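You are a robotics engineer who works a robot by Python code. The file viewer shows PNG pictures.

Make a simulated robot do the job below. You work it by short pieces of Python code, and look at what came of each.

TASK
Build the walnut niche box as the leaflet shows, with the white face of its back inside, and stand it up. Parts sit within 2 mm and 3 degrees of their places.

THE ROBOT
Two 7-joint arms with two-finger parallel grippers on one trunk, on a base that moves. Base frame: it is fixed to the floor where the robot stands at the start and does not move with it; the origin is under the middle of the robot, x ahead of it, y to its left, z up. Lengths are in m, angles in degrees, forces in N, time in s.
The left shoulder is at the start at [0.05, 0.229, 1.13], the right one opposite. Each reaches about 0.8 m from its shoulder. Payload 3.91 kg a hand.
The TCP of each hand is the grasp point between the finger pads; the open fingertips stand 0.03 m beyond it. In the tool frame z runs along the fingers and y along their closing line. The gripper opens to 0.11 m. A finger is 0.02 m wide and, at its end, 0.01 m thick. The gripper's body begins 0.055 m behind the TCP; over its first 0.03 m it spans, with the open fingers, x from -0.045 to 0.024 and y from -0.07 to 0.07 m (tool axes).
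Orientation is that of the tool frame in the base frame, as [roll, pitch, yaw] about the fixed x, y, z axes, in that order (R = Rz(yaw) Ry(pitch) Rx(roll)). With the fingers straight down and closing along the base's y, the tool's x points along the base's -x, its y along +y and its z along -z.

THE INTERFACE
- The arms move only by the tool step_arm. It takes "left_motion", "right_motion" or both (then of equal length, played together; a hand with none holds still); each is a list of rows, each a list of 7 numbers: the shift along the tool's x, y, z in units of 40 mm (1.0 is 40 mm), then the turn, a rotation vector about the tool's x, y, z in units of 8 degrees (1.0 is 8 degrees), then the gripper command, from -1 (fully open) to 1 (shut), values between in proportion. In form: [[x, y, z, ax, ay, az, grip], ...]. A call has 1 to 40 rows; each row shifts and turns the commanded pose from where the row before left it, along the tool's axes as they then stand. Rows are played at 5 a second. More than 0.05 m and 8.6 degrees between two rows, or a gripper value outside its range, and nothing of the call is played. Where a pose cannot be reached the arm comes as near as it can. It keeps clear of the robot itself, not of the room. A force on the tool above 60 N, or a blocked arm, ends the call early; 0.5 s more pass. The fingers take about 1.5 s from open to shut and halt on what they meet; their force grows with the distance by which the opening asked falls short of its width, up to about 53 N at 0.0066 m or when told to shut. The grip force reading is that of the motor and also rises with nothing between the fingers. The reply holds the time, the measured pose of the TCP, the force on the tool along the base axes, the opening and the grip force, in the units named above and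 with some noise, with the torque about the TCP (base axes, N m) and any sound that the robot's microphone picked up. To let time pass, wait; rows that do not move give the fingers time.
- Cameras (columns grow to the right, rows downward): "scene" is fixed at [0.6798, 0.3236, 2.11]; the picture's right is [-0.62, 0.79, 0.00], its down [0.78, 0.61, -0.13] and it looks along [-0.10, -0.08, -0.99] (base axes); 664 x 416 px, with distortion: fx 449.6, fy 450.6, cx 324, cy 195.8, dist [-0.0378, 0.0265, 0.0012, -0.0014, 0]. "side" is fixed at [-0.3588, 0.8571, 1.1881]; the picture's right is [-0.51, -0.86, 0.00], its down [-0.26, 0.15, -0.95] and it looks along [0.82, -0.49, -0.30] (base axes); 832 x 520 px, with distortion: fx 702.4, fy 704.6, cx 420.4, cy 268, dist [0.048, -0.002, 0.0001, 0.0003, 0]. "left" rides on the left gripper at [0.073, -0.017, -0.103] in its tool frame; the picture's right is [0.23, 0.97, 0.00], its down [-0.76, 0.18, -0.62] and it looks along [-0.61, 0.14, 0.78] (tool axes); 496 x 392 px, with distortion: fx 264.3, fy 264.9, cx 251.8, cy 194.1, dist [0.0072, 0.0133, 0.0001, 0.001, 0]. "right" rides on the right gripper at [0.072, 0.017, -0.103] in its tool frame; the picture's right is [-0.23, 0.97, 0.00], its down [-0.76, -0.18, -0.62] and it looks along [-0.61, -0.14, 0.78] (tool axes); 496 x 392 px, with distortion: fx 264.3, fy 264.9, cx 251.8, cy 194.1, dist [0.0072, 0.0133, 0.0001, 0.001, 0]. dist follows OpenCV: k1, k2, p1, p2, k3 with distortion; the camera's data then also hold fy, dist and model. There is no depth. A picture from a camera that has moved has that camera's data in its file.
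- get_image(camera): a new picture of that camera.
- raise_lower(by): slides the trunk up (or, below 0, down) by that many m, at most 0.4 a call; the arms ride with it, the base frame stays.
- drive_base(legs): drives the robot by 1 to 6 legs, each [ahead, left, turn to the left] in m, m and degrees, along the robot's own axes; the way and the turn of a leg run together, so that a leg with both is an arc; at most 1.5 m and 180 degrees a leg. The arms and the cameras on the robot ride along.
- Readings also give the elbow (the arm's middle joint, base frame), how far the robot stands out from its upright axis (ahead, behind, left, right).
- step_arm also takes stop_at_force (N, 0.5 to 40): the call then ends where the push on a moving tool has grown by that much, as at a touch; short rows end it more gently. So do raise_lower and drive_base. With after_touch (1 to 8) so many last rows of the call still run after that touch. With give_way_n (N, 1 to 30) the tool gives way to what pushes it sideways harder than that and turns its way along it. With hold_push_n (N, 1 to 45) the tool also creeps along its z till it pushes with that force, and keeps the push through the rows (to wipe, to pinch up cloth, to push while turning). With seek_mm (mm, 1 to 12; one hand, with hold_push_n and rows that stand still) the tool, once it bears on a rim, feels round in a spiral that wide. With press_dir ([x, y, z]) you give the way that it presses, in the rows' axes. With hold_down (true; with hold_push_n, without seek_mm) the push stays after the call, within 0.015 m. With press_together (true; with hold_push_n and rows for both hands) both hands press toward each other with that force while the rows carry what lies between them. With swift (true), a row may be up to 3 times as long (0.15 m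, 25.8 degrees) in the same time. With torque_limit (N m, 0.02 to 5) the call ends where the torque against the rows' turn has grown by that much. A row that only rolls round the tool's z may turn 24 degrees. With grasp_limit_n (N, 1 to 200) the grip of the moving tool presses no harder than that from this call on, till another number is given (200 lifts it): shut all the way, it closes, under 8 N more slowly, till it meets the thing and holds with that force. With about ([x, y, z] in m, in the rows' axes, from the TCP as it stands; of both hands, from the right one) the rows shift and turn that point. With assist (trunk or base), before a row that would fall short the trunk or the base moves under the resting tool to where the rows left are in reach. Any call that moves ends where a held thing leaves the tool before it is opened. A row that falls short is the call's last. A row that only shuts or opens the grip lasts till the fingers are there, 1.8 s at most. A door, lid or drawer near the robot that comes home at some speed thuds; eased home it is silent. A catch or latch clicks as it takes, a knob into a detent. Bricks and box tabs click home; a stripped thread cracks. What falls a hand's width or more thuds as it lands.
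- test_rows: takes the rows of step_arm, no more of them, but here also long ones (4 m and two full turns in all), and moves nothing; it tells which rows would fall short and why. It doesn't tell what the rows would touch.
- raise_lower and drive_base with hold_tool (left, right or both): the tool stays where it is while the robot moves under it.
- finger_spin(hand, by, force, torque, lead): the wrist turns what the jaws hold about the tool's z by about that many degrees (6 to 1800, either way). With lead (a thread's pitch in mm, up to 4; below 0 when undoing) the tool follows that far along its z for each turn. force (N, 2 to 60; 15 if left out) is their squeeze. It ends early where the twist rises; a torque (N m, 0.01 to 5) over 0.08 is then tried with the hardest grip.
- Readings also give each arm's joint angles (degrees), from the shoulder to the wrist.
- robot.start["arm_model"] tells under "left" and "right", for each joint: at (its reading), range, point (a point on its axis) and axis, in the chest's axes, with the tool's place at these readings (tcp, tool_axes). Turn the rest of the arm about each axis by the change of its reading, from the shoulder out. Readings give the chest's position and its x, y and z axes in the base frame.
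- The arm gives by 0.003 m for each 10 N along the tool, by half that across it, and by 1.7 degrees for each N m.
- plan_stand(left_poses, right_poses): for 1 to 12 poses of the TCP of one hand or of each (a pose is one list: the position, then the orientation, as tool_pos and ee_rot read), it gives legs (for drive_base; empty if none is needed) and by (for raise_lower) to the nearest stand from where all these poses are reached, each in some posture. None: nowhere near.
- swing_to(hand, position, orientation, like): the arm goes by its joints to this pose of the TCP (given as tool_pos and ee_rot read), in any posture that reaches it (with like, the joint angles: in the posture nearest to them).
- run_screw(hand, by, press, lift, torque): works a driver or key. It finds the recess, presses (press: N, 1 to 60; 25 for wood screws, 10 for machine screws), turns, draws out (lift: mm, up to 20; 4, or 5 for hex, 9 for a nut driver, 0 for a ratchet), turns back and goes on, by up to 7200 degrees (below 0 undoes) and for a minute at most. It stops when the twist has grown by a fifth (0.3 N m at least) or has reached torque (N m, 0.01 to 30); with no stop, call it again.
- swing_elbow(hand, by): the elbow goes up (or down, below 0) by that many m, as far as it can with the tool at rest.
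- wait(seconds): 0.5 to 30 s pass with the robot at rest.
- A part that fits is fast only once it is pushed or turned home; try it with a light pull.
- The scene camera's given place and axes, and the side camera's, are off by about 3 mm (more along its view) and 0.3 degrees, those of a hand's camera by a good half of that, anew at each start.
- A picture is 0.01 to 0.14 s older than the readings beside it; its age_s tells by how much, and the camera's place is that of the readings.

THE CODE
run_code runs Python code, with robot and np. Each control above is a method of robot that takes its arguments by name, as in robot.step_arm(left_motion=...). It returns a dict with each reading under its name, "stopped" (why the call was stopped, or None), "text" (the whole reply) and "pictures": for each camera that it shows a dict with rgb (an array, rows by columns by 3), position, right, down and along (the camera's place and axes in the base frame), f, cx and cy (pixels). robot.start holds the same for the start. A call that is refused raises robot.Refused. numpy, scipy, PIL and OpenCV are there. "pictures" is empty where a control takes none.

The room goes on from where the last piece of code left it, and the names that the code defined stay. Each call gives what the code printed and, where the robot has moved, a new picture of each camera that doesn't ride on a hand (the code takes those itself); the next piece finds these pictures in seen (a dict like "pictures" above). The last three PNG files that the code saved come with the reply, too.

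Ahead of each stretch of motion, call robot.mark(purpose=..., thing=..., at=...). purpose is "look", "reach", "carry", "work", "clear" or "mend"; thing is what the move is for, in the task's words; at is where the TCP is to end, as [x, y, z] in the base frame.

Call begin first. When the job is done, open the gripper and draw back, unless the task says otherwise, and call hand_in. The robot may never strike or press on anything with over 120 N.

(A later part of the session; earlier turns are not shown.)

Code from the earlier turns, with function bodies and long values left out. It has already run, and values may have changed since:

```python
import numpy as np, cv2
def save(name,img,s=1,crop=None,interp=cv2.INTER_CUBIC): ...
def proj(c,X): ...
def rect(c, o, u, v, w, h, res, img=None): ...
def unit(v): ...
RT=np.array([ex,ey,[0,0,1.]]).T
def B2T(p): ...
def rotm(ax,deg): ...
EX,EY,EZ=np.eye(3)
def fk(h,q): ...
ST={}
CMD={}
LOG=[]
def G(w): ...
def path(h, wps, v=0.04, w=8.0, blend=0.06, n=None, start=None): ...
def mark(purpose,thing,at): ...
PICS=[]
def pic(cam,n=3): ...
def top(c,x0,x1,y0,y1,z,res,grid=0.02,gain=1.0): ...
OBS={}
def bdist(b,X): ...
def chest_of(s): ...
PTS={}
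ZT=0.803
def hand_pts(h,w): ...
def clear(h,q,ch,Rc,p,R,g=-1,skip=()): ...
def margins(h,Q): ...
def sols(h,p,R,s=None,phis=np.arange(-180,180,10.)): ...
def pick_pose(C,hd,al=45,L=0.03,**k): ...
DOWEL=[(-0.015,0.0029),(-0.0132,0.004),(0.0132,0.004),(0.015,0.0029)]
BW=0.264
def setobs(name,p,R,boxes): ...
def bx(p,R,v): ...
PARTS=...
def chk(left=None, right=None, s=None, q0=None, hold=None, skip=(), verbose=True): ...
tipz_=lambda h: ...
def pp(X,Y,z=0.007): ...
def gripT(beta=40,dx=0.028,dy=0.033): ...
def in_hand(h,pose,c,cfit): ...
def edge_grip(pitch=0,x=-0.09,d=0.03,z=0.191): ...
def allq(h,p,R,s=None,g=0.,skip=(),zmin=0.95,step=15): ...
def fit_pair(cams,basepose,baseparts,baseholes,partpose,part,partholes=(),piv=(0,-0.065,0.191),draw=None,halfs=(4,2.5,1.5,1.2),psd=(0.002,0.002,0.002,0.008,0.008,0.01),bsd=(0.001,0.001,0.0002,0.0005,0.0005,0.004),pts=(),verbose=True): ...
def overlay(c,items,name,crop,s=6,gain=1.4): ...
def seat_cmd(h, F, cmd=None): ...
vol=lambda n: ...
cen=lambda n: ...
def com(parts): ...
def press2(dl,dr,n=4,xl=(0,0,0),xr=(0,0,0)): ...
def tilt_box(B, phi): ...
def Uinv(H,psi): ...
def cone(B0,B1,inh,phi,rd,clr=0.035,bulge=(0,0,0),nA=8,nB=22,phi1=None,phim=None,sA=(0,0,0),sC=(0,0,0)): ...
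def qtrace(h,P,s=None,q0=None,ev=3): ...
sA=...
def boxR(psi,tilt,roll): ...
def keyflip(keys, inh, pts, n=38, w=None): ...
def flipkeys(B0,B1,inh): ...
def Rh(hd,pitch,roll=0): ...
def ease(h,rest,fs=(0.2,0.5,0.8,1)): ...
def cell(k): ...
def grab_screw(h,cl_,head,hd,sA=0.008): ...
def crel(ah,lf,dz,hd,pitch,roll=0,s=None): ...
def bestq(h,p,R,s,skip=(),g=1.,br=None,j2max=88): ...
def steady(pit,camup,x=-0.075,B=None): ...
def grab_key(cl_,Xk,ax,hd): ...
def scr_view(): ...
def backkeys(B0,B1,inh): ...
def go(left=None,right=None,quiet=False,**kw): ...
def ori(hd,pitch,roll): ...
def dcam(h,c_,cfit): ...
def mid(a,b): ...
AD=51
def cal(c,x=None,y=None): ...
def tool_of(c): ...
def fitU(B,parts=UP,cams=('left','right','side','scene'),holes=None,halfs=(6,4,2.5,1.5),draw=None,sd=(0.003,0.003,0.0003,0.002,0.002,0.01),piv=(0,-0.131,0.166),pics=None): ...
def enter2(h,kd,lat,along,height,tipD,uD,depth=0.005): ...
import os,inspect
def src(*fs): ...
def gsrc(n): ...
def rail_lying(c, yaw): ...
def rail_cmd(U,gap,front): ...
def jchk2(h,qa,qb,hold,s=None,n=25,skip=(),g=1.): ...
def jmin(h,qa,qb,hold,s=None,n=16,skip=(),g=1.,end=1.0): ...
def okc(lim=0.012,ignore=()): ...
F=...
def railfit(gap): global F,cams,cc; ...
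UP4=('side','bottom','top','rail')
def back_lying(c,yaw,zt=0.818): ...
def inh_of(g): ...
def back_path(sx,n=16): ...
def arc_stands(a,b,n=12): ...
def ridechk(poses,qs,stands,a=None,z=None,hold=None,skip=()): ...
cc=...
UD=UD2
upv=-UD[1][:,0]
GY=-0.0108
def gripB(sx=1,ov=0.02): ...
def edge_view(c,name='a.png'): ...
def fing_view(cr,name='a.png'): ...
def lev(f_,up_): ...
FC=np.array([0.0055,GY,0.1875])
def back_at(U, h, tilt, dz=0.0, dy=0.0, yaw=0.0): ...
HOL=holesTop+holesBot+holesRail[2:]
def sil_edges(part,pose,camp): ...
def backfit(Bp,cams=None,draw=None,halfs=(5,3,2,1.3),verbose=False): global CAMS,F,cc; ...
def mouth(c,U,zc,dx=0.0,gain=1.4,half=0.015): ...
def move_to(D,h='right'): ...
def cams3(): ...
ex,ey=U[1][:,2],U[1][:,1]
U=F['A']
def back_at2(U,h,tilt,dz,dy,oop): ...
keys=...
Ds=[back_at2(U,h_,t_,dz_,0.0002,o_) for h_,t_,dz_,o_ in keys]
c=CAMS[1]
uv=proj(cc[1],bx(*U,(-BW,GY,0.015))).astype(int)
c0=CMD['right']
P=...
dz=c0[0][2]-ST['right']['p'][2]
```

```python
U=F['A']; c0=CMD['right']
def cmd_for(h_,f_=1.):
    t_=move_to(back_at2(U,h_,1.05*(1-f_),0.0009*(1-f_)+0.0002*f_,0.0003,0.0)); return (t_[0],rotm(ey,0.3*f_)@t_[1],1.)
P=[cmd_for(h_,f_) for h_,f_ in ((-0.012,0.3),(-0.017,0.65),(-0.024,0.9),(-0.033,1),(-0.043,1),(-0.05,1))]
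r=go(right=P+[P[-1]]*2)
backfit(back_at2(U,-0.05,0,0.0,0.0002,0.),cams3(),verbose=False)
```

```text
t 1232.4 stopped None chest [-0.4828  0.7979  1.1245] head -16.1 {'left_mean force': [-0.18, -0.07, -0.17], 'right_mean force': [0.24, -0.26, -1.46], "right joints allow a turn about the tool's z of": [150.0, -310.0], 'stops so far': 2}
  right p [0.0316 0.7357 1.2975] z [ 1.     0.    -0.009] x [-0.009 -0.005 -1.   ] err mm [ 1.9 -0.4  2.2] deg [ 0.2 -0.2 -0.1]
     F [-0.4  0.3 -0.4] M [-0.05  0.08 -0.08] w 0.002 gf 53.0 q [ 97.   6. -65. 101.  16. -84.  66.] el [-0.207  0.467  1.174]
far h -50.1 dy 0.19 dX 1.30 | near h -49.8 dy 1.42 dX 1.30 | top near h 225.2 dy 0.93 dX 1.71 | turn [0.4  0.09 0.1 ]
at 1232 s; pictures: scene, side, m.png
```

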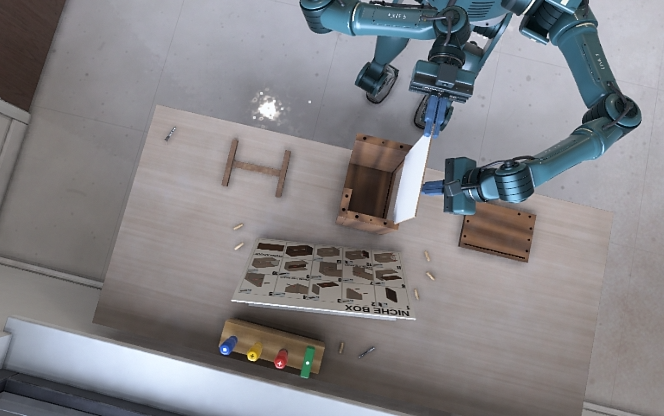

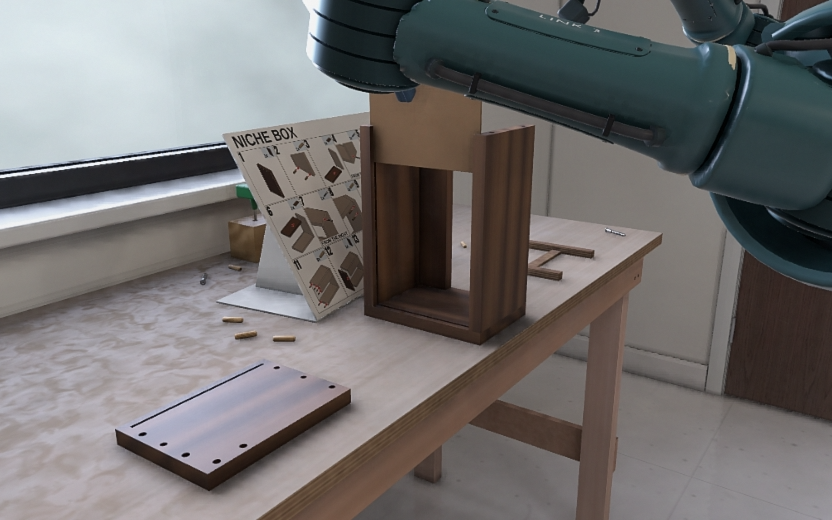

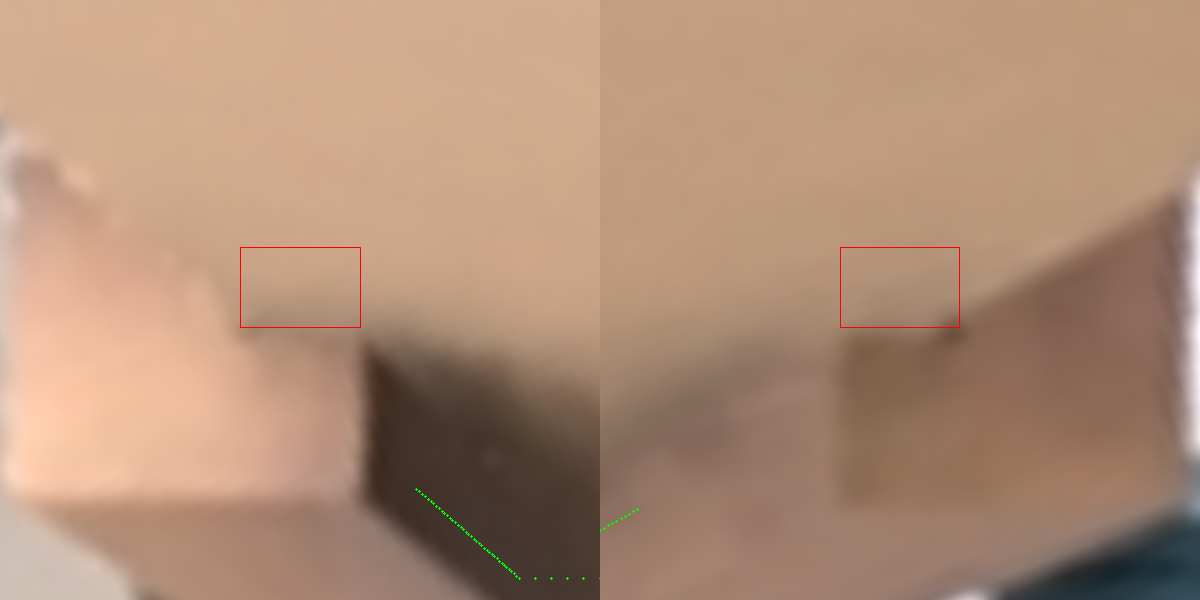

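```python
c0=CMD['right']; dz=1.2972-1.0965
P=path('right',[(c0[0]-upv*dz-ey*0.0004,c0[1],1.)],v=0.016)
chk(right=P)
if okc(0.0015): 
    go(right=P+[P[-1]]*2); cl=pic('left',4); cr=pic('right',4)
    save('a.png',np.hstack([cv2.resize(c['rgb'],None,fx=1.6,fy=1.6,interpolation=cv2.INTER_CUBIC) for c in (cl,cr)]).clip(0,255))
```

```text
left n 14 err 0.0000 margin 46 jump 1 j2max 40 q [108.  40. -90.  72. -59.  69. -32.] el [-0.09  1.11  1.2 ]
  right n 14 err 0.0000 margin 29 jump 2 j2max 11 q [ 76.  11. -83. 111.  -9. -82.  80.] el [-0.22  0.44  1.05]
   {'l-arm': (0.169, ('wrist', 'U1', 13)), 'l-hand': (0.119, ('hand', 'U1', 13)), 'l-finger': (0.079, ('finger', 'U2', 0)), 'r-arm': (0.082, ('wrist', 'U1', 13)), 'r-hand': (0.051, ('hand', 'U1', 12)), 'r-finger': (0.001, ('finger', 'U1', 13)), 'l-r': (0.04, ('hand', 'finger', 6))}
NOT CLEAR {'r-finger': (0.001, ('finger', 'U1', 13))}
at 1232 s; pictures: none, as the robot has not moved
```

```python
go(right=P+[P[-1]]*2); cl=pic('left',4); cr=pic('right',4)
save('a.png',np.hstack([cv2.resize(c['rgb'],None,fx=1.6,fy=1.6,interpolation=cv2.INTER_CUBIC) for c in (cl,cr)]).clip(0,255))
```

```text
t 1235.7 stopped None chest [-0.4828  0.7982  1.1231] head -16.1 {'left_mean force': [-0.29, -0.21, 0.07], 'right_mean force': [-0.19, -2.6, 0.57], "right joints allow a turn about the tool's z of": [140.0, -220.0], 'stops so far': 2}
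  right p [0.031  0.7337 1.0962] z [ 1.    -0.003 -0.006] x [-0.006 -0.003 -1.   ] err mm [ 1.6 -1.7  1.6] deg [ 0.3 -0.3 -0.3]
     F [-2.  -2.6  0.8] M [ 0.01  0.02 -0.19] w 0.002 gf 53.0 q [ 78.  11. -84. 110.  -8. -82.  82.] el [-0.22   0.443  1.06 ]
at 1236 s; pictures: scene, side, a.png
```

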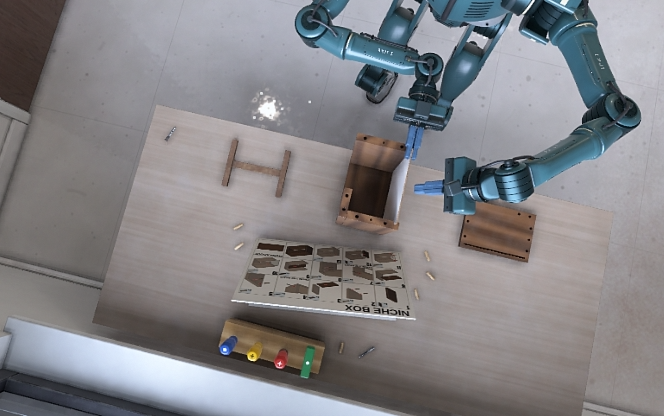

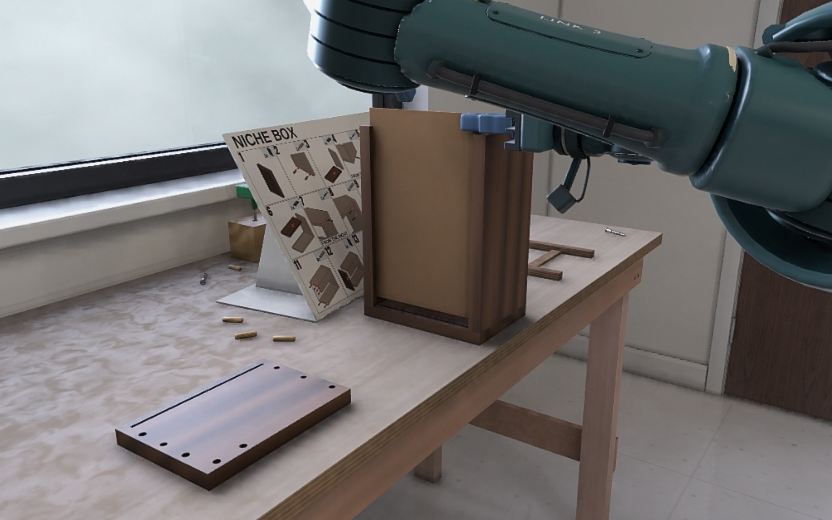

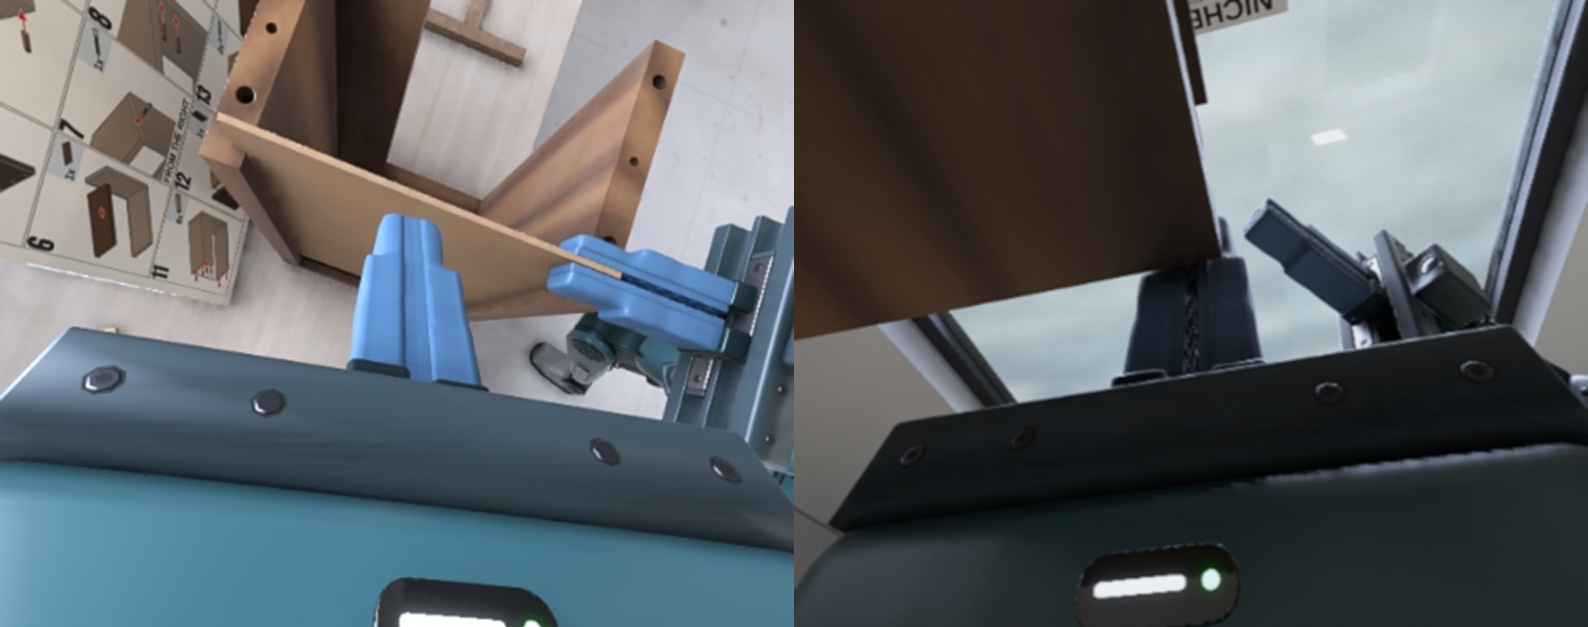

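```python
c0=CMD['right']; p1=c0[0]+np.array([-0.0005,-0.001,0])
mark('clear','back',p1+EZ*0.02); go(right=[(p1,c0[1],1.),(p1,c0[1],G(0.007)),(p1,c0[1],G(0.008))]+[(p1,c0[1],G(0.008))]*2)
print({k:v for k,v in ST['raw'].items() if 'sound' in k or 'hear' in k})
CAMS=cams3(); c=CAMS[1]
UD2,_,cc=fitU(UD,parts=UP4+('back',),pics=CAMS,holes=HOL,halfs=(3,2,1.3))
im=np.clip(rect(cc[1],bx(*UD2,(-BW-0.03,-0.0093,0.21)),-UD2[1][:,2],UD2[1][:,0],0.22,0.05,0.00017)*1.5,0,255).astype(np.uint8).copy()
for x in (0.03,0.0245): r_=int(x/0.00017); [cv2.line(im,(x_,r_),(x_+20,r_),(255,0,0),1) for x_ in range(0,1290,100)]
im2=np.clip(rect(cc[1],bx(*UD2,(-0.03,-0.0093,0.21)),-UD2[1][:,2],UD2[1][:,0],0.22,0.05,0.00017)*2.5,0,255)
save('a.png',np.vstack([im,im2])); save('b.png',cv2.resize(CAMS[0]['rgb'],None,fx=2,fy=2,interpolation=cv2.INTER_CUBIC).clip(0,255))
```

```text
t 1237.0 stopped None chest [-0.4826  0.7984  1.1231] head -16.1 {'left_mean force': [0.19, -0.04, -0.17], 'right_mean force': [-0.26, -0.22, -0.05], "right joints allow a turn about the tool's z of": [140.0, -220.0], 'stops so far': 2}
  right p [0.0321 0.734  1.0959] z [ 1.     0.007 -0.007] x [-0.007 -0.012 -1.   ] err mm [ 3.2 -0.4  1.3] deg [-0.2 -0.3  0.3]
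     F [-0.6  0.9 -0.7] M [-0.01 -0.   -0.03] w 0.0084 gf 0.0 q [ 78.  11. -84. 110.  -8. -82.  82.] el [-0.219  0.443  1.061]
{}
U moved [-0.6  0.5 -0.1] [-0.01 -0.02 -0.37] sd [0.6 0.6 0.3] [0.04 0.04 0.04]
 cams [('left', [-0.1, 0.3, 1.0]), ('side', [0.4, -0.0, -0.3]), ('scene', [-0.1, -0.6, -0.0])]
 fits [('left', 'U', 127, 0.5), ('side', 'U', 103, 0.3), ('scene', 'U', 68, 0.7)]
at 1237 s; pictures: scene, side, a.png, b.png
```

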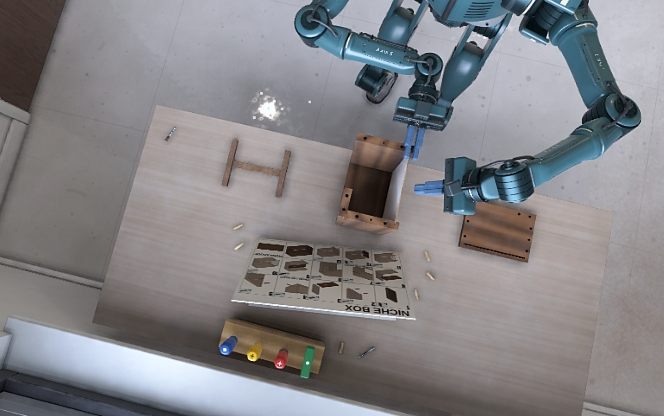

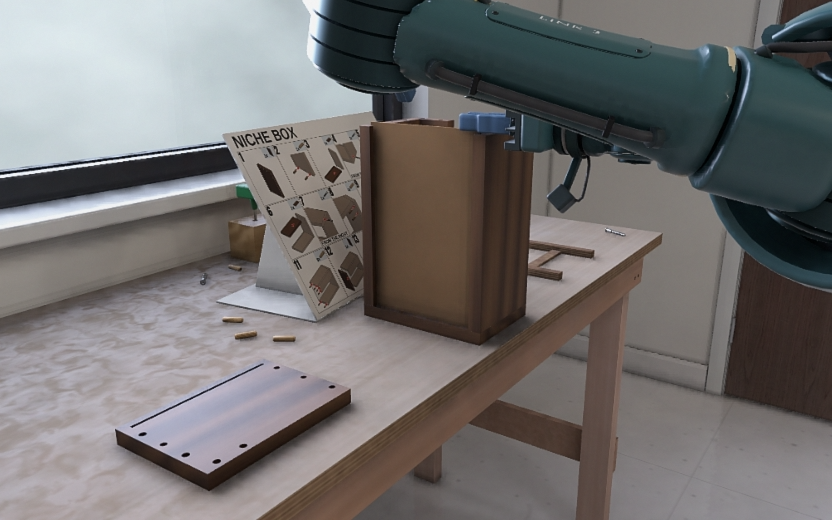

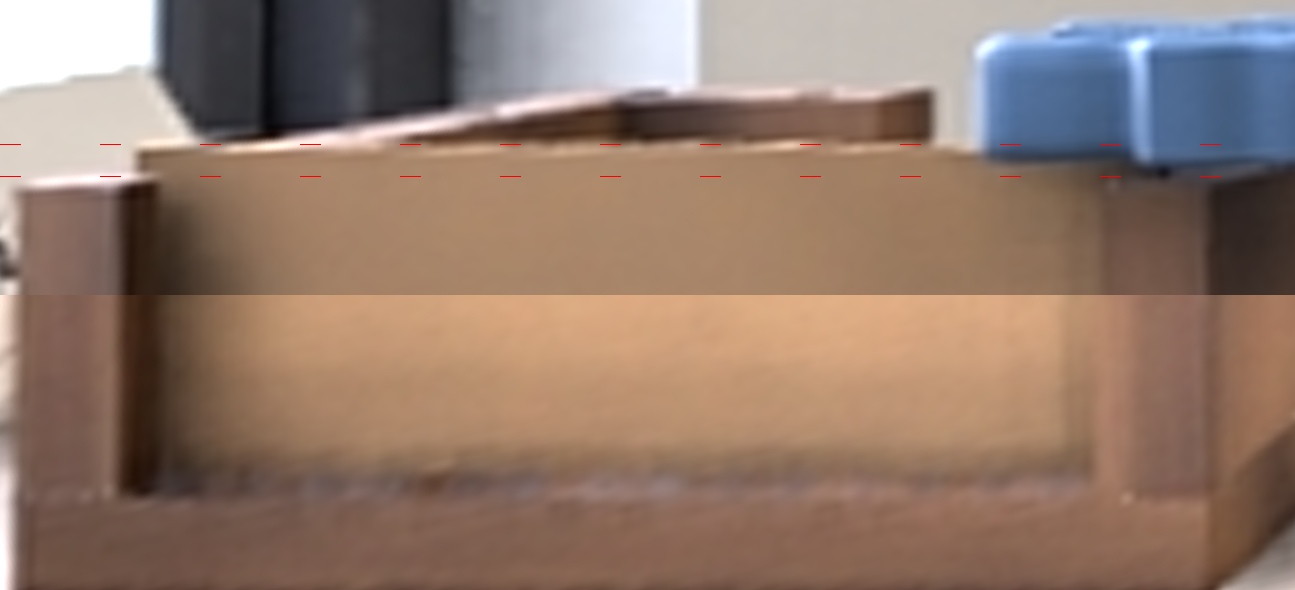

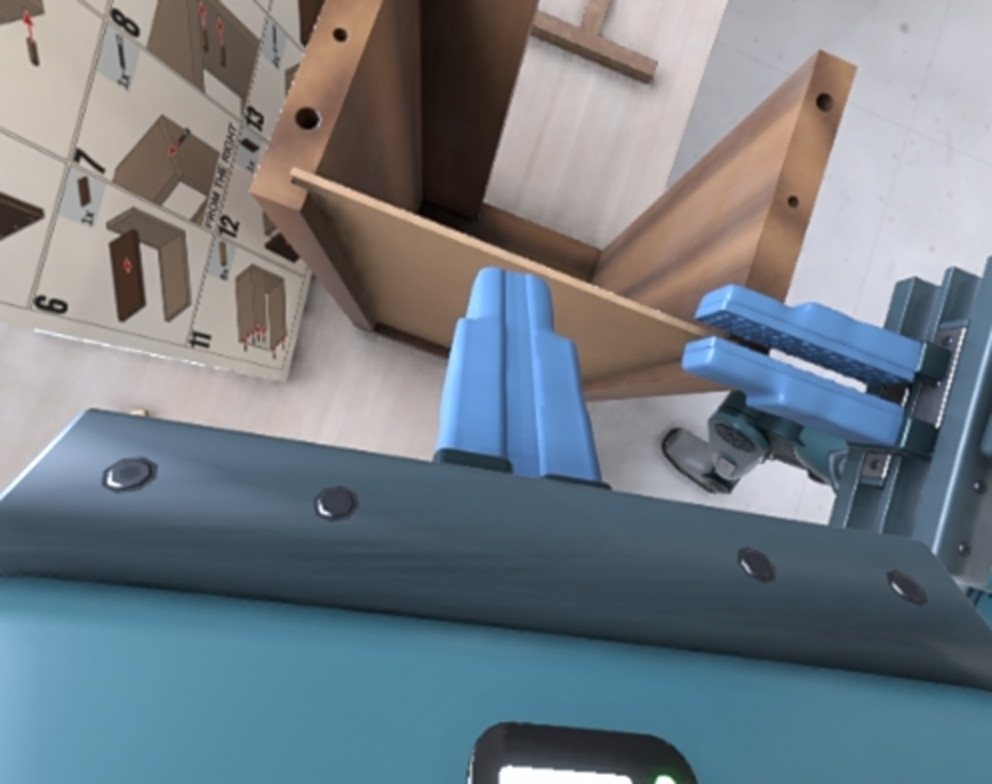

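```python
UD=UD2; UP5=UP4+('back',); setobs('U',*UD,[PARTS[n] for n in UP5]); upv=-UD[1][:,0]
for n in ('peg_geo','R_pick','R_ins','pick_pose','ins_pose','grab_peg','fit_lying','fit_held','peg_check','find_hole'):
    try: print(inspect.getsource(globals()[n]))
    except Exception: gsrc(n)
print(AD,sA,DOWEL)
```

```text
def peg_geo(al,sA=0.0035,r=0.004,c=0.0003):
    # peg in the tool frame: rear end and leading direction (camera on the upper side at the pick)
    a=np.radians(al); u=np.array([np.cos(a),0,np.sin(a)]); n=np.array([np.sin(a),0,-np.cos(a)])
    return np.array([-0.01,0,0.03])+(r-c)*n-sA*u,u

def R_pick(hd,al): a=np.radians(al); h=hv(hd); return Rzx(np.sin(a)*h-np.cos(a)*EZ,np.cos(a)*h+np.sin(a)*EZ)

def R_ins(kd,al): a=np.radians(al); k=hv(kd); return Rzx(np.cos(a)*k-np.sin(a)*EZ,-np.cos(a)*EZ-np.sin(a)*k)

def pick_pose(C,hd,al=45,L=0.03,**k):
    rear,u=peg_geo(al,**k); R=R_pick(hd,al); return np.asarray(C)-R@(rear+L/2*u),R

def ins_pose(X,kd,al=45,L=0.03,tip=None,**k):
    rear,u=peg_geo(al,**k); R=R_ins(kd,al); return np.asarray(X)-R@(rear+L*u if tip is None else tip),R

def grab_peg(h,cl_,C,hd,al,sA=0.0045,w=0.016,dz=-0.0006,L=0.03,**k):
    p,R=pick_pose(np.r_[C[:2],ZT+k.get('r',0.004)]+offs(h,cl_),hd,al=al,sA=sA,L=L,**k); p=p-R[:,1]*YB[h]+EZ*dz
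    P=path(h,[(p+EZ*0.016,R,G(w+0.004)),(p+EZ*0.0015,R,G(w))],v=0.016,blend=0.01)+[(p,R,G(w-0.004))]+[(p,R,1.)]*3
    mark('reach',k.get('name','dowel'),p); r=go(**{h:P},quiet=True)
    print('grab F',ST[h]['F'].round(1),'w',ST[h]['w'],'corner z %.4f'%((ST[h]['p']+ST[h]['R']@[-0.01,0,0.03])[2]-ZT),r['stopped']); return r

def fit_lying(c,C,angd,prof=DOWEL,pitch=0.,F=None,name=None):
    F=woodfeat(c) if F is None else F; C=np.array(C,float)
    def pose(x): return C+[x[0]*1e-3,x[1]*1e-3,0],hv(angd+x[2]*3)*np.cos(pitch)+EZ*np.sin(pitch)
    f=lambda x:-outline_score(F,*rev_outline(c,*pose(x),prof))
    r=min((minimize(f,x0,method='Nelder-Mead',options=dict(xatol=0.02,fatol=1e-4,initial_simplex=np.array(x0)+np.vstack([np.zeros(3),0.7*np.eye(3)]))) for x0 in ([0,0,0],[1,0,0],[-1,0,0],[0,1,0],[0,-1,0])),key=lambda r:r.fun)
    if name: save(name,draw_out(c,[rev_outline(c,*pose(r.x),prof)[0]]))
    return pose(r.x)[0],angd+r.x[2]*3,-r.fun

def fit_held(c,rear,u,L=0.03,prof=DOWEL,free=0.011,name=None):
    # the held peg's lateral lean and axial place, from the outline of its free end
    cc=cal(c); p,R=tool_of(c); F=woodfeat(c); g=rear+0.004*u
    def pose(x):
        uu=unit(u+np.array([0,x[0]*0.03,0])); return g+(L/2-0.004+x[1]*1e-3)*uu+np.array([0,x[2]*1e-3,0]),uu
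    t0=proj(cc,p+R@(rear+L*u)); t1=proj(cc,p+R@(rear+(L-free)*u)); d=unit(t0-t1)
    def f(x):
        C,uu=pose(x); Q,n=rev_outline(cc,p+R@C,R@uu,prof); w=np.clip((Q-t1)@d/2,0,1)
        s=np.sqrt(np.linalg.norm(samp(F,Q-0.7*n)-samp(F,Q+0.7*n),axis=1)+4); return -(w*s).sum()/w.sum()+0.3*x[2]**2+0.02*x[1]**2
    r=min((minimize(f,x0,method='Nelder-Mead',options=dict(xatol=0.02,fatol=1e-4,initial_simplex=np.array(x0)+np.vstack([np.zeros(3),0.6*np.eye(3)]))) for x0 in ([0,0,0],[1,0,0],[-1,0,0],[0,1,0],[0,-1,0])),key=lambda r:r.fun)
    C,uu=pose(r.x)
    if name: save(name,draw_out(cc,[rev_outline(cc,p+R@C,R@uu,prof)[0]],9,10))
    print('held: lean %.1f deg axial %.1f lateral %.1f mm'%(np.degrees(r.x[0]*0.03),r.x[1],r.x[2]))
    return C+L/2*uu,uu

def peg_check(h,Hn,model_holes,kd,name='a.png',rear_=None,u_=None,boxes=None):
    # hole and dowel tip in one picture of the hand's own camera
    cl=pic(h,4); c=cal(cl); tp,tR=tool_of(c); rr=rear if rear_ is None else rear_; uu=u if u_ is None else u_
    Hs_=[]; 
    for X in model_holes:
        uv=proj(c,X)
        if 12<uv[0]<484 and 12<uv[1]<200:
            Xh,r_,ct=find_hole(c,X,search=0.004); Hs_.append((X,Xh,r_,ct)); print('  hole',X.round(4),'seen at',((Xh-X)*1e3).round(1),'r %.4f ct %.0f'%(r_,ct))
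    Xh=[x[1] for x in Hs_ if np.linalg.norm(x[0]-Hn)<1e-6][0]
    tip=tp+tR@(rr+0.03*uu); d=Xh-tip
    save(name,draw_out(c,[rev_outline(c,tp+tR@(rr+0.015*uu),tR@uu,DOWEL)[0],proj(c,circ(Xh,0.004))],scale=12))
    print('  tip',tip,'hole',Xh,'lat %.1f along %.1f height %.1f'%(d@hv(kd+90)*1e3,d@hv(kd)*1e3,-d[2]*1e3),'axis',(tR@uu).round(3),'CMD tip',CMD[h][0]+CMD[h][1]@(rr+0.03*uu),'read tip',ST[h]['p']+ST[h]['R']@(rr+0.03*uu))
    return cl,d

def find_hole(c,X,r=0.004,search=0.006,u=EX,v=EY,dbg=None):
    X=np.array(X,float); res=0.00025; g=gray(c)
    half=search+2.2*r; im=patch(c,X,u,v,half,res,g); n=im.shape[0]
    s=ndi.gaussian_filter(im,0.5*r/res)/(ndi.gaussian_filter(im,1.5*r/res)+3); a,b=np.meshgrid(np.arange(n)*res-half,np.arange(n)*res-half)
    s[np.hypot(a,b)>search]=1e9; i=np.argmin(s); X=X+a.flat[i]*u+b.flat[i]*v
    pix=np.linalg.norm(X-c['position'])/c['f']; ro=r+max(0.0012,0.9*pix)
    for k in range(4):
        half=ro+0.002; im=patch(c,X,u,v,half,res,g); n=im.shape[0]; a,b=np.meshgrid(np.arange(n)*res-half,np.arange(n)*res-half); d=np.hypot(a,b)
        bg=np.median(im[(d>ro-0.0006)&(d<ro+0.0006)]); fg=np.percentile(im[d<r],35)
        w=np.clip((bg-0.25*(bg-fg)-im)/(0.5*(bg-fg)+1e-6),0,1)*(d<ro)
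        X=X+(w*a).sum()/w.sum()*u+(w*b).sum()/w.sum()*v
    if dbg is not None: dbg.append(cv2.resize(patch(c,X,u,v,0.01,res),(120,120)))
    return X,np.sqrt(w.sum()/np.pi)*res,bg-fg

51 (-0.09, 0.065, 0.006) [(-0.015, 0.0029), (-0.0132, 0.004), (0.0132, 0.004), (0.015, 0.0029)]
at 1237 s; pictures: none, as the robot has not moved
```

```python
import linecache
print({k:np.round(v,3) for k,v in PTS.items()} if isinstance(PTS,dict) else PTS)
setobs('batten',np.zeros(3),np.eye(3),[((0.045,0.255,0.8),(0.195,0.435,0.8153))])
DW={'d5':((0.3495,0.349),139),'d6':((0.295,0.333),134),'d9':((0.254,0.8825),34),'d10':((0.308,0.9035),58),'d11':((0.366,0.8745),29),'d12':((0.558,0.699),0)}
def handclear(h,p,R,w=0.016,skip=('table',)):
    F_,B_=hand_pts(h,w); W_=np.array([[0,0,z] for z in (-0.14,-0.165,-0.19)]); best=(9,)
    for n,b in OBS.items():
        if n in skip: continue
        best=min(best,(round(float(bdist(b,np.vstack([F_,B_])@R.T+p).min()),3),n),(round(float(bdist(b,W_@R.T+p).min()-0.05),3),'w'+n))
    return best
for n,(C,an) in DW.items():
    h='right' if n in('d5','d6') else 'left'
    for hd in (an,an-180):
        print(n,hd,[(al,)+handclear(h,*pick_pose(np.r_[C,ZT+0.004],hd,al=al,sA=0.0042 if al else -0.01)) for al in (0,30,40,51)])
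```

```text
{'L1': array([0.177, 1.156, 0.818]), 'L2': array([0.144, 1.156, 0.818]), 'L3': array([0.111, 1.156, 0.818]), 'L4': array([0.078, 1.148, 0.818]), 'L5': array([0.078, 1.116, 0.818]), 'L6': array([0.176, 0.974, 0.818]), 'L7': array([0.132, 0.974, 0.818]), 'L8': array([0.088, 0.974, 0.818]), 'R1': array([0.275, 0.253, 0.818]), 'R2': array([0.307, 0.253, 0.818]), 'R3': array([0.341, 0.253, 0.818]), 'R4': array([0.373, 0.244, 0.818]), 'R5': array([0.373, 0.212, 0.818]), 'R6': array([0.274, 0.071, 0.818]), 'R7': array([0.318, 0.071, 0.818]), 'R8': array([0.362, 0.071, 0.818]), 'd1': array([0.563, 0.05 , 0.804]), 'd2': array([0.514, 0.039, 0.804]), 'd3': array([0.219, 0.029, 0.804]), 'd4': array([0.113, 0.156, 0.804]), 'd5': array([0.348, 0.35 , 0.804]), 'd6': array([0.295, 0.333, 0.804]), 'd7': array([0.206, 0.524, 0.804]), 'd8': array([0.117, 0.516, 0.804]), 'd9': array([0.254, 0.882, 0.804]), 'd10': array([0.307, 0.903, 0.804]), 'd11': array([0.365, 0.874, 0.804]), 'd12': array([0.558, 0.699, 0.804]), 'W0': array([0.029, 0.478, 0.818]), 'W1': array([0.034, 0.204, 0.817]), 'W2': array([0.209, 0.208, 0.818]), 'W3': array([0.203, 0.482, 0.818]), 'TC': array([-0.004, -0.   ,  0.8  ]), 'lfTL': array([0.411, 0.828, 1.065]), 'lfTR': array([0.465, 0.412, 1.064]), 'lfBL': array([0.259, 0.812, 0.808]), 'lfBR': array([0.314, 0.397, 0.805]), 'E0': array([-0.021,  0.84 ,  0.809]), 'E1': array([-0.056,  0.814,  0.809]), 'E2': array([-0.091,  0.787,  0.809])}
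d5 139 [(0, 0.006, 'leaflet'), (30, 0.036, 'leaflet'), (40, 0.038, 'leaflet'), (51, 0.046, 'leaflet')]
d5 -41 [(0, -0.003, 'leaflet'), (30, -0.005, 'foot'), (40, -0.002, 'foot'), (51, -0.004, 'foot')]
d6 134 [(0, 0.02, 'leaflet'), (30, 0.037, 'leaflet'), (40, 0.047, 'leaflet'), (51, 0.049, 'leaflet')]
d6 -46 [(0, 0.026, 'leaflet'), (30, 0.027, 'leaflet'), (40, 0.033, 'batten'), (51, 0.018, 'batten')]
d9 34 [(0, 0.011, 'leaflet'), (30, 0.027, 'leaflet'), (40, 0.017, 'wU4'), (51, -0.001, 'wU4')]
d9 -146 [(0, 0.013, 'leaflet'), (30, 0.018, 'leaflet'), (40, 0.03, 'leaflet'), (51, 0.046, 'leaflet')]
d10 58 [(0, 0.021, 'leaflet'), (30, 0.002, 'leaflet'), (40, -0.012, 'wU2'), (51, -0.039, 'wU2')]
d10 -122 [(0, 0.022, 'leaflet'), (30, 0.045, 'leaflet'), (40, 0.065, 'leaflet'), (51, 0.09, 'leaflet')]
d11 29 [(0, -0.009, 'wleaflet'), (30, -0.013, 'foot'), (40, -0.015, 'foot'), (51, -0.014, 'foot')]
d11 -151 [(0, -0.002, 'leaflet'), (30, 0.015, 'leaflet'), (40, 0.032, 'foot'), (51, 0.04, 'foot')]
d12 0 [(0, 0.008, 'foot'), (30, -0.034, 'foot'), (40, -0.052, 'foot'), (51, -0.065, 'wfoot')]
d12 -180 [(0, -0.009, 'foot'), (30, -0.027, 'wsill'), (40, -0.048, 'wsill'), (51, -0.065, 'wsill')]
at 1237 s; pictures: none, as the robot has not moved
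```

```python
print({k:(v[0].round(3).tolist(),v[2].round(3).tolist()) for k,v in OBS.items() if k in('foot','drivers','rack','leaflet','sill')})
HB={'B1':(-BW,-0.032,0.009),'B2':(-BW,-0.12,0.009),'T1':(-BW,-0.032,0.191),'T2':(-BW,-0.098,0.191),'R1':(-BW,-0.131,0.182),'R2':(-BW,-0.131,0.15)}
def bq(h,p,R,s,skip=('table',),br=None,mmin=6,j2max=110):
    Q=sols(h,p,R,s,np.arange(-180,180,10.)); ch,Rc=chest_of(s); out=[]
    for q,m in zip(Q,margins(h,Q) if len(Q) else []):
        if m<mmin or q[1]>j2max or q[0]<10 or q[2]>0 or (br and np.sign(q[5])!=br): continue
        cl_=clear(h,q[:7],ch,Rc,p,R,1.,skip)['arm']; out.append((min(m,20)+400*min(cl_[0],0.04),int(m),q[:7].round(0).astype(int).tolist(),cl_))
    return max(out)[1:] if out else None
for hd_,al in ((180,0),(0,0),(0,10),(180,-10)):
  p,R=pick_pose(np.r_[DW['d12'][0],ZT+0.004],hd_,al=al,sA=-0.01); print('d12',hd_,al,p.round(3),handclear('left',p,R))
  for s in [(-0.23,Y,hd,z) for Y in (0.5,0.575,0.65,0.72) for hd in (-68,-85) for z in (1.18,1.23,1.27)]:
    b=bq('left',p,R,s)
    if b and b[2][0]>0.0: print('   ',s,b)
```

```text
{'sill': ([0.83, 0.92, 0.918], [0.17, 1.08, 0.018]), 'rack': ([0.589, 0.518, 0.836], [0.038, 0.143, 0.036]), 'drivers': ([0.595, 0.475, 0.935], [0.018, 0.092, 0.065]), 'leaflet': ([0.364, 0.614, 0.939], [0.211, 0.15, 0.003]), 'foot': ([0.41, 0.625, 0.865], [0.08, 0.175, 0.065])}
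d12 180 0 [0.573 0.699 0.831] (-0.009, 'foot')
d12 0 0 [0.543 0.699 0.831] (0.008, 'foot')
d12 0 10 [0.538 0.699 0.832] (-0.011, 'foot')
d12 180 -10 [0.568 0.699 0.828] (-0.029, 'foot')
at 1237 s; pictures: none, as the robot has not moved
```

```python
p,R=pick_pose(np.r_[DW['d12'][0],ZT+0.004],0,al=0,sA=-0.01)
for s in [(-0.23,Y,hd,z) for Y in (0.575,0.65,0.72,0.8) for hd in (-68,-90) for z in (1.15,1.2,1.25)]:
    print('   ',s,bq('left',p,R,s,mmin=2))
hits=[i for i in range(254) if 'd12' in cell('code%d'%i)] if 'code0' in linecache.cache else [i for i in range(1,254) if 'd12' in cell('code%d'%i)]
print(hits)
cs=pic('scene',6); save('a.png',top(cs,0.2,0.7,0.55,1.0,ZT,0.0005)); cd=PICS[1]; save('b.png',cd['rgb'],5,crop=(170,100,400,340))
```

```text
(-0.23, 0.575, -68, 1.15) (49, [38, 98, -85, 53, -52, 58, 13], (-0.024, 'f:leaflet'))
    (-0.23, 0.575, -68, 1.2) None
    (-0.23, 0.575, -68, 1.25) (32, [43, 80, -112, 34, -27, 51, 0], (-0.02, 'f:leaflet'))
    (-0.23, 0.575, -90, 1.15) None
    (-0.23, 0.575, -90, 1.2) None
    (-0.23, 0.575, -90, 1.25) None
    (-0.23, 0.65, -68, 1.15) (53, [19, 93, -57, 56, -64, 62, 25], (-0.032, 'f:leaflet'))
    (-0.23, 0.65, -68, 1.2) (47, [24, 86, -64, 49, -64, 59, 23], (-0.025, 'f:leaflet'))
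    (-0.23, 0.65, -68, 1.25) (30, [57, 78, -116, 39, -41, 51, 13], (-0.016, 'f:leaflet'))
    (-0.23, 0.65, -90, 1.15) (24, [16, 101, -123, 51, 21, 52, -20], (-0.02, 'f:leaflet'))
    (-0.23, 0.65, -90, 1.2) (4, [27, 91, -143, 44, 33, 53, -23], (-0.02, 'f:leaflet'))
    (-0.23, 0.65, -90, 1.25) None
    (-0.23, 0.72, -68, 1.15) (46, [73, 86, -101, 55, -74, 67, 34], (-0.042, 'f:leaflet'))
    (-0.23, 0.72, -68, 1.2) (41, [66, 80, -105, 48, -65, 59, 29], (-0.026, 'f:leaflet'))
    (-0.23, 0.72, -68, 1.25) (21, [66, 70, -125, 37, -42, 52, 20], (-0.014, 'f:leaflet'))
    (-0.23, 0.72, -90, 1.15) (41, [18, 104, -105, 55, -4, 49, -1], (-0.016, 'f:leaflet'))
    (-0.23, 0.72, -90, 1.2) (22, [37, 97, -125, 48, -3, 47, -2], (-0.014, 'f:leaflet'))
    (-0.23, 0.72, -90, 1.25) (15, [25, 84, -132, 37, 22, 49, -11], (-0.017, 'f:leaflet'))
    (-0.23, 0.8, -68, 1.15) (26, [31, 64, -14, 47, 61, -88, -144], (-0.036, 'f:leaflet'))
    (-0.23, 0.8, -68, 1.2) (20, [80, 67, -126, 39, 126, -59, -149], (-0.027, 'f:leaflet'))
    (-0.23, 0.8, -68, 1.25) (22, [65, 58, -125, 24, -40, 58, 23], (-0.026, 'f:leaflet'))
    (-0.23, 0.8, -90, 1.15) (44, [23, 102, -91, 54, -29, 52, 19], (-0.014, 'f:leaflet'))
    (-0.23, 0.8, -90, 1.2) (33, [45, 95, -114, 47, -29, 50, 17], (-0.013, 'f:leaflet'))
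    (-0.23, 0.8, -90, 1.25) (33, [17, 84, -95, 36, -15, 49, 10], (-0.015, 'f:leaflet'))
[10]
at 1237 s; pictures: a.png, b.png
```

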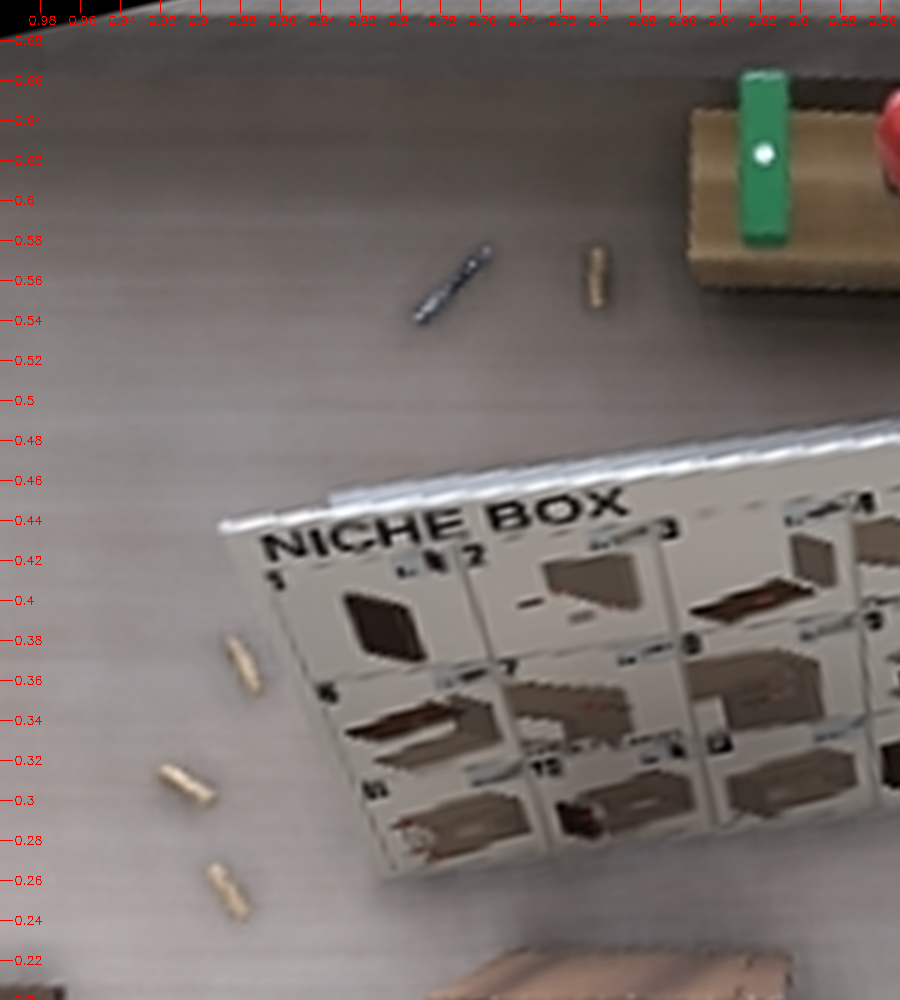

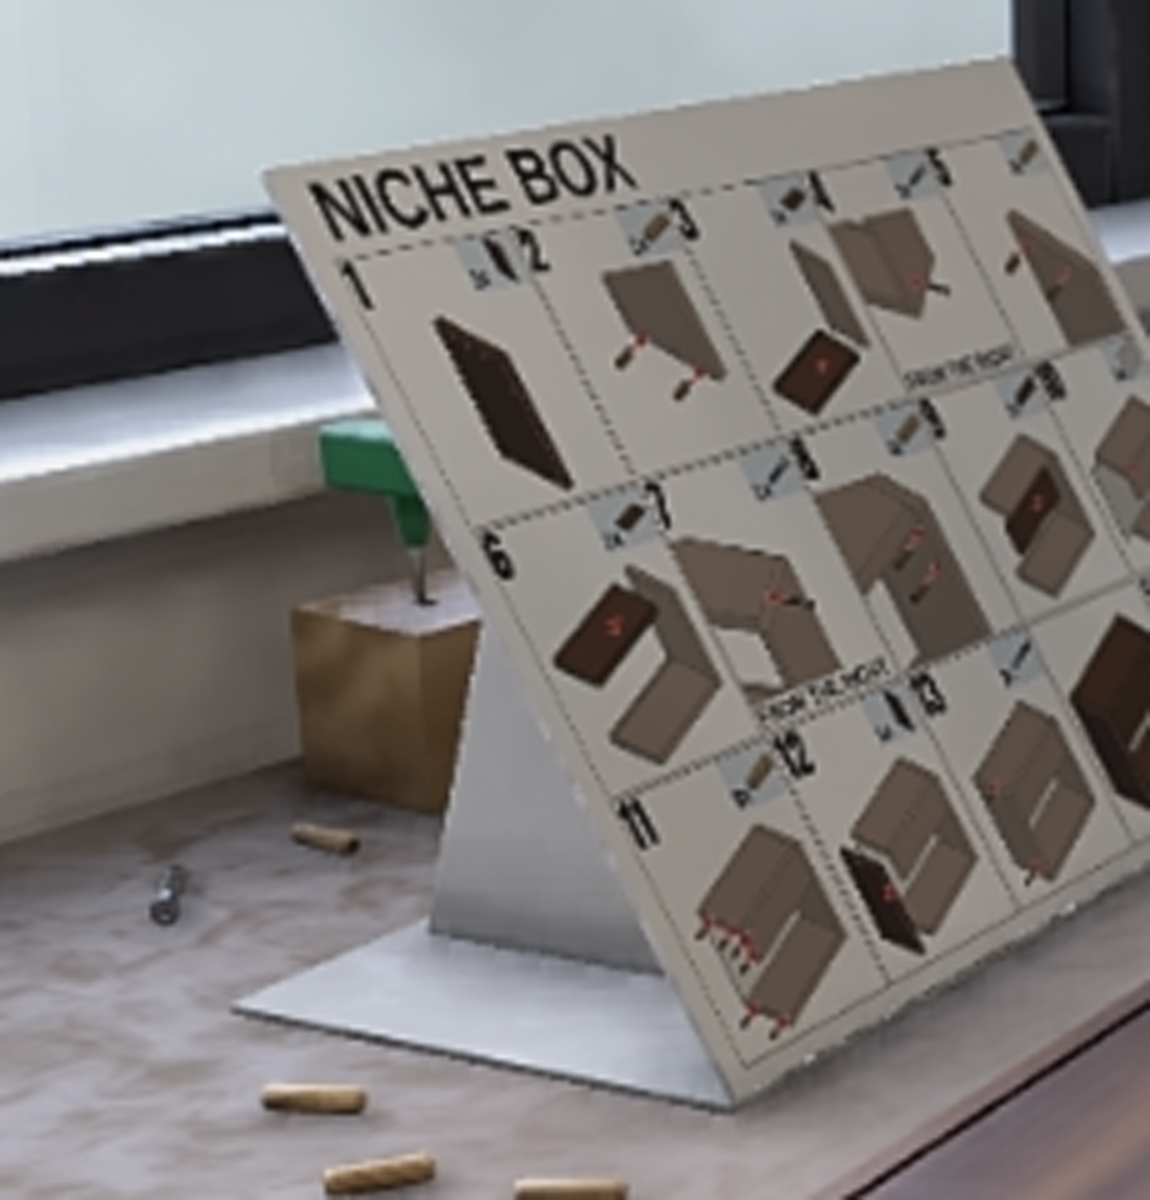

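```python
def arm_strip(c,h,q,ch,Rc):
    W=fk(h,q)[2]@Rc.T+ch; e,w_=W[3],W[5]; ax=unit(e-w_); v=unit(np.cross(ax,(e+w_)/2-c['position'])); v=v*np.sign(-v[2])
    im=np.clip(rect(cal(c),w_-ax*0.07-v*0.09,ax,v,0.48,0.18,0.0004)*1.5,0,255).astype(np.uint8).copy()
    for r_ in (-0.05,-0.03,0,0.03,0.05): y=int((0.09+r_)/0.0004); cv2.line(im,(0,y),(1199,y),(255,0,0),1)
    for s_ in np.arange(0,0.41,0.05): x=int((0.07+s_)/0.0004); cv2.line(im,(x,0),(x,20),(255,0,0),1); cv2.putText(im,'%.2f'%s_,(x-15,35),0,0.45,(255,0,0),1)
    print(np.linalg.norm(e-w_),W.round(3)); return im
def state_at(t):
    r=[l for l in LOG if abs(l['time_s']-t)<0.06][-1]; return r
r=state_at(1193.6); ch=B2T(r['chest position']); Rc=RT.T@np.array(r['chest axes']).T
c=[c for c in PICS if c['name']=='side' and abs(c['t']-1193.6)<0.06][0]
im1=arm_strip(c,'left',np.array(r['left_joint angles']),ch,Rc)
c=[c for c in PICS if c['name']=='scene' and abs(c['t']-1193.6)<0.06][0]
im2=arm_strip(c,'left',np.array(r['left_joint angles']),ch,Rc)
save('a.png',np.vstack([im1,im2]))
def armside(h,t):
    r=state_at(t); return np.array(r[h+'_joint angles']),B2T(r['chest position']),RT.T@np.array(r['chest axes']).T
c=[c for c in PICS if c['name']=='side' and abs(c['t']-1183.6)<0.06]
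c=c[0] if c else None
if c is not None: save('b.png',arm_strip(c,'right',*armside('right',1183.6)))
else:
    c=[c for c in PICS if c['name']=='side' and abs(c['t']-1186.1)<0.06][0]; save('b.png',arm_strip(c,'right',*armside('right',1186.1)))
```

```text
0.3006826847135555 [[-0.24   0.611  1.122]
 [-0.258  0.673  1.122]
 [-0.223  0.754  1.094]
 [-0.124  0.936  1.025]
 [-0.034  0.96   0.994]
 [ 0.161  0.971  0.937]
 [ 0.162  0.917  0.929]]
0.3006826847135555 [[-0.24   0.611  1.122]
 [-0.258  0.673  1.122]
 [-0.223  0.754  1.094]
 [-0.124  0.936  1.025]
 [-0.034  0.96   0.994]
 [ 0.161  0.971  0.937]
 [ 0.162  0.917  0.929]]
0.30061911636200095 [[-0.145  0.297  1.123]
 [-0.126  0.235  1.123]
 [-0.041  0.2    1.11 ]
 [ 0.165  0.136  1.079]
 [ 0.26   0.151  1.061]
 [ 0.447  0.223  1.023]
 [ 0.447  0.223  0.968]]
at 1237 s; pictures: a.png, b.png
```

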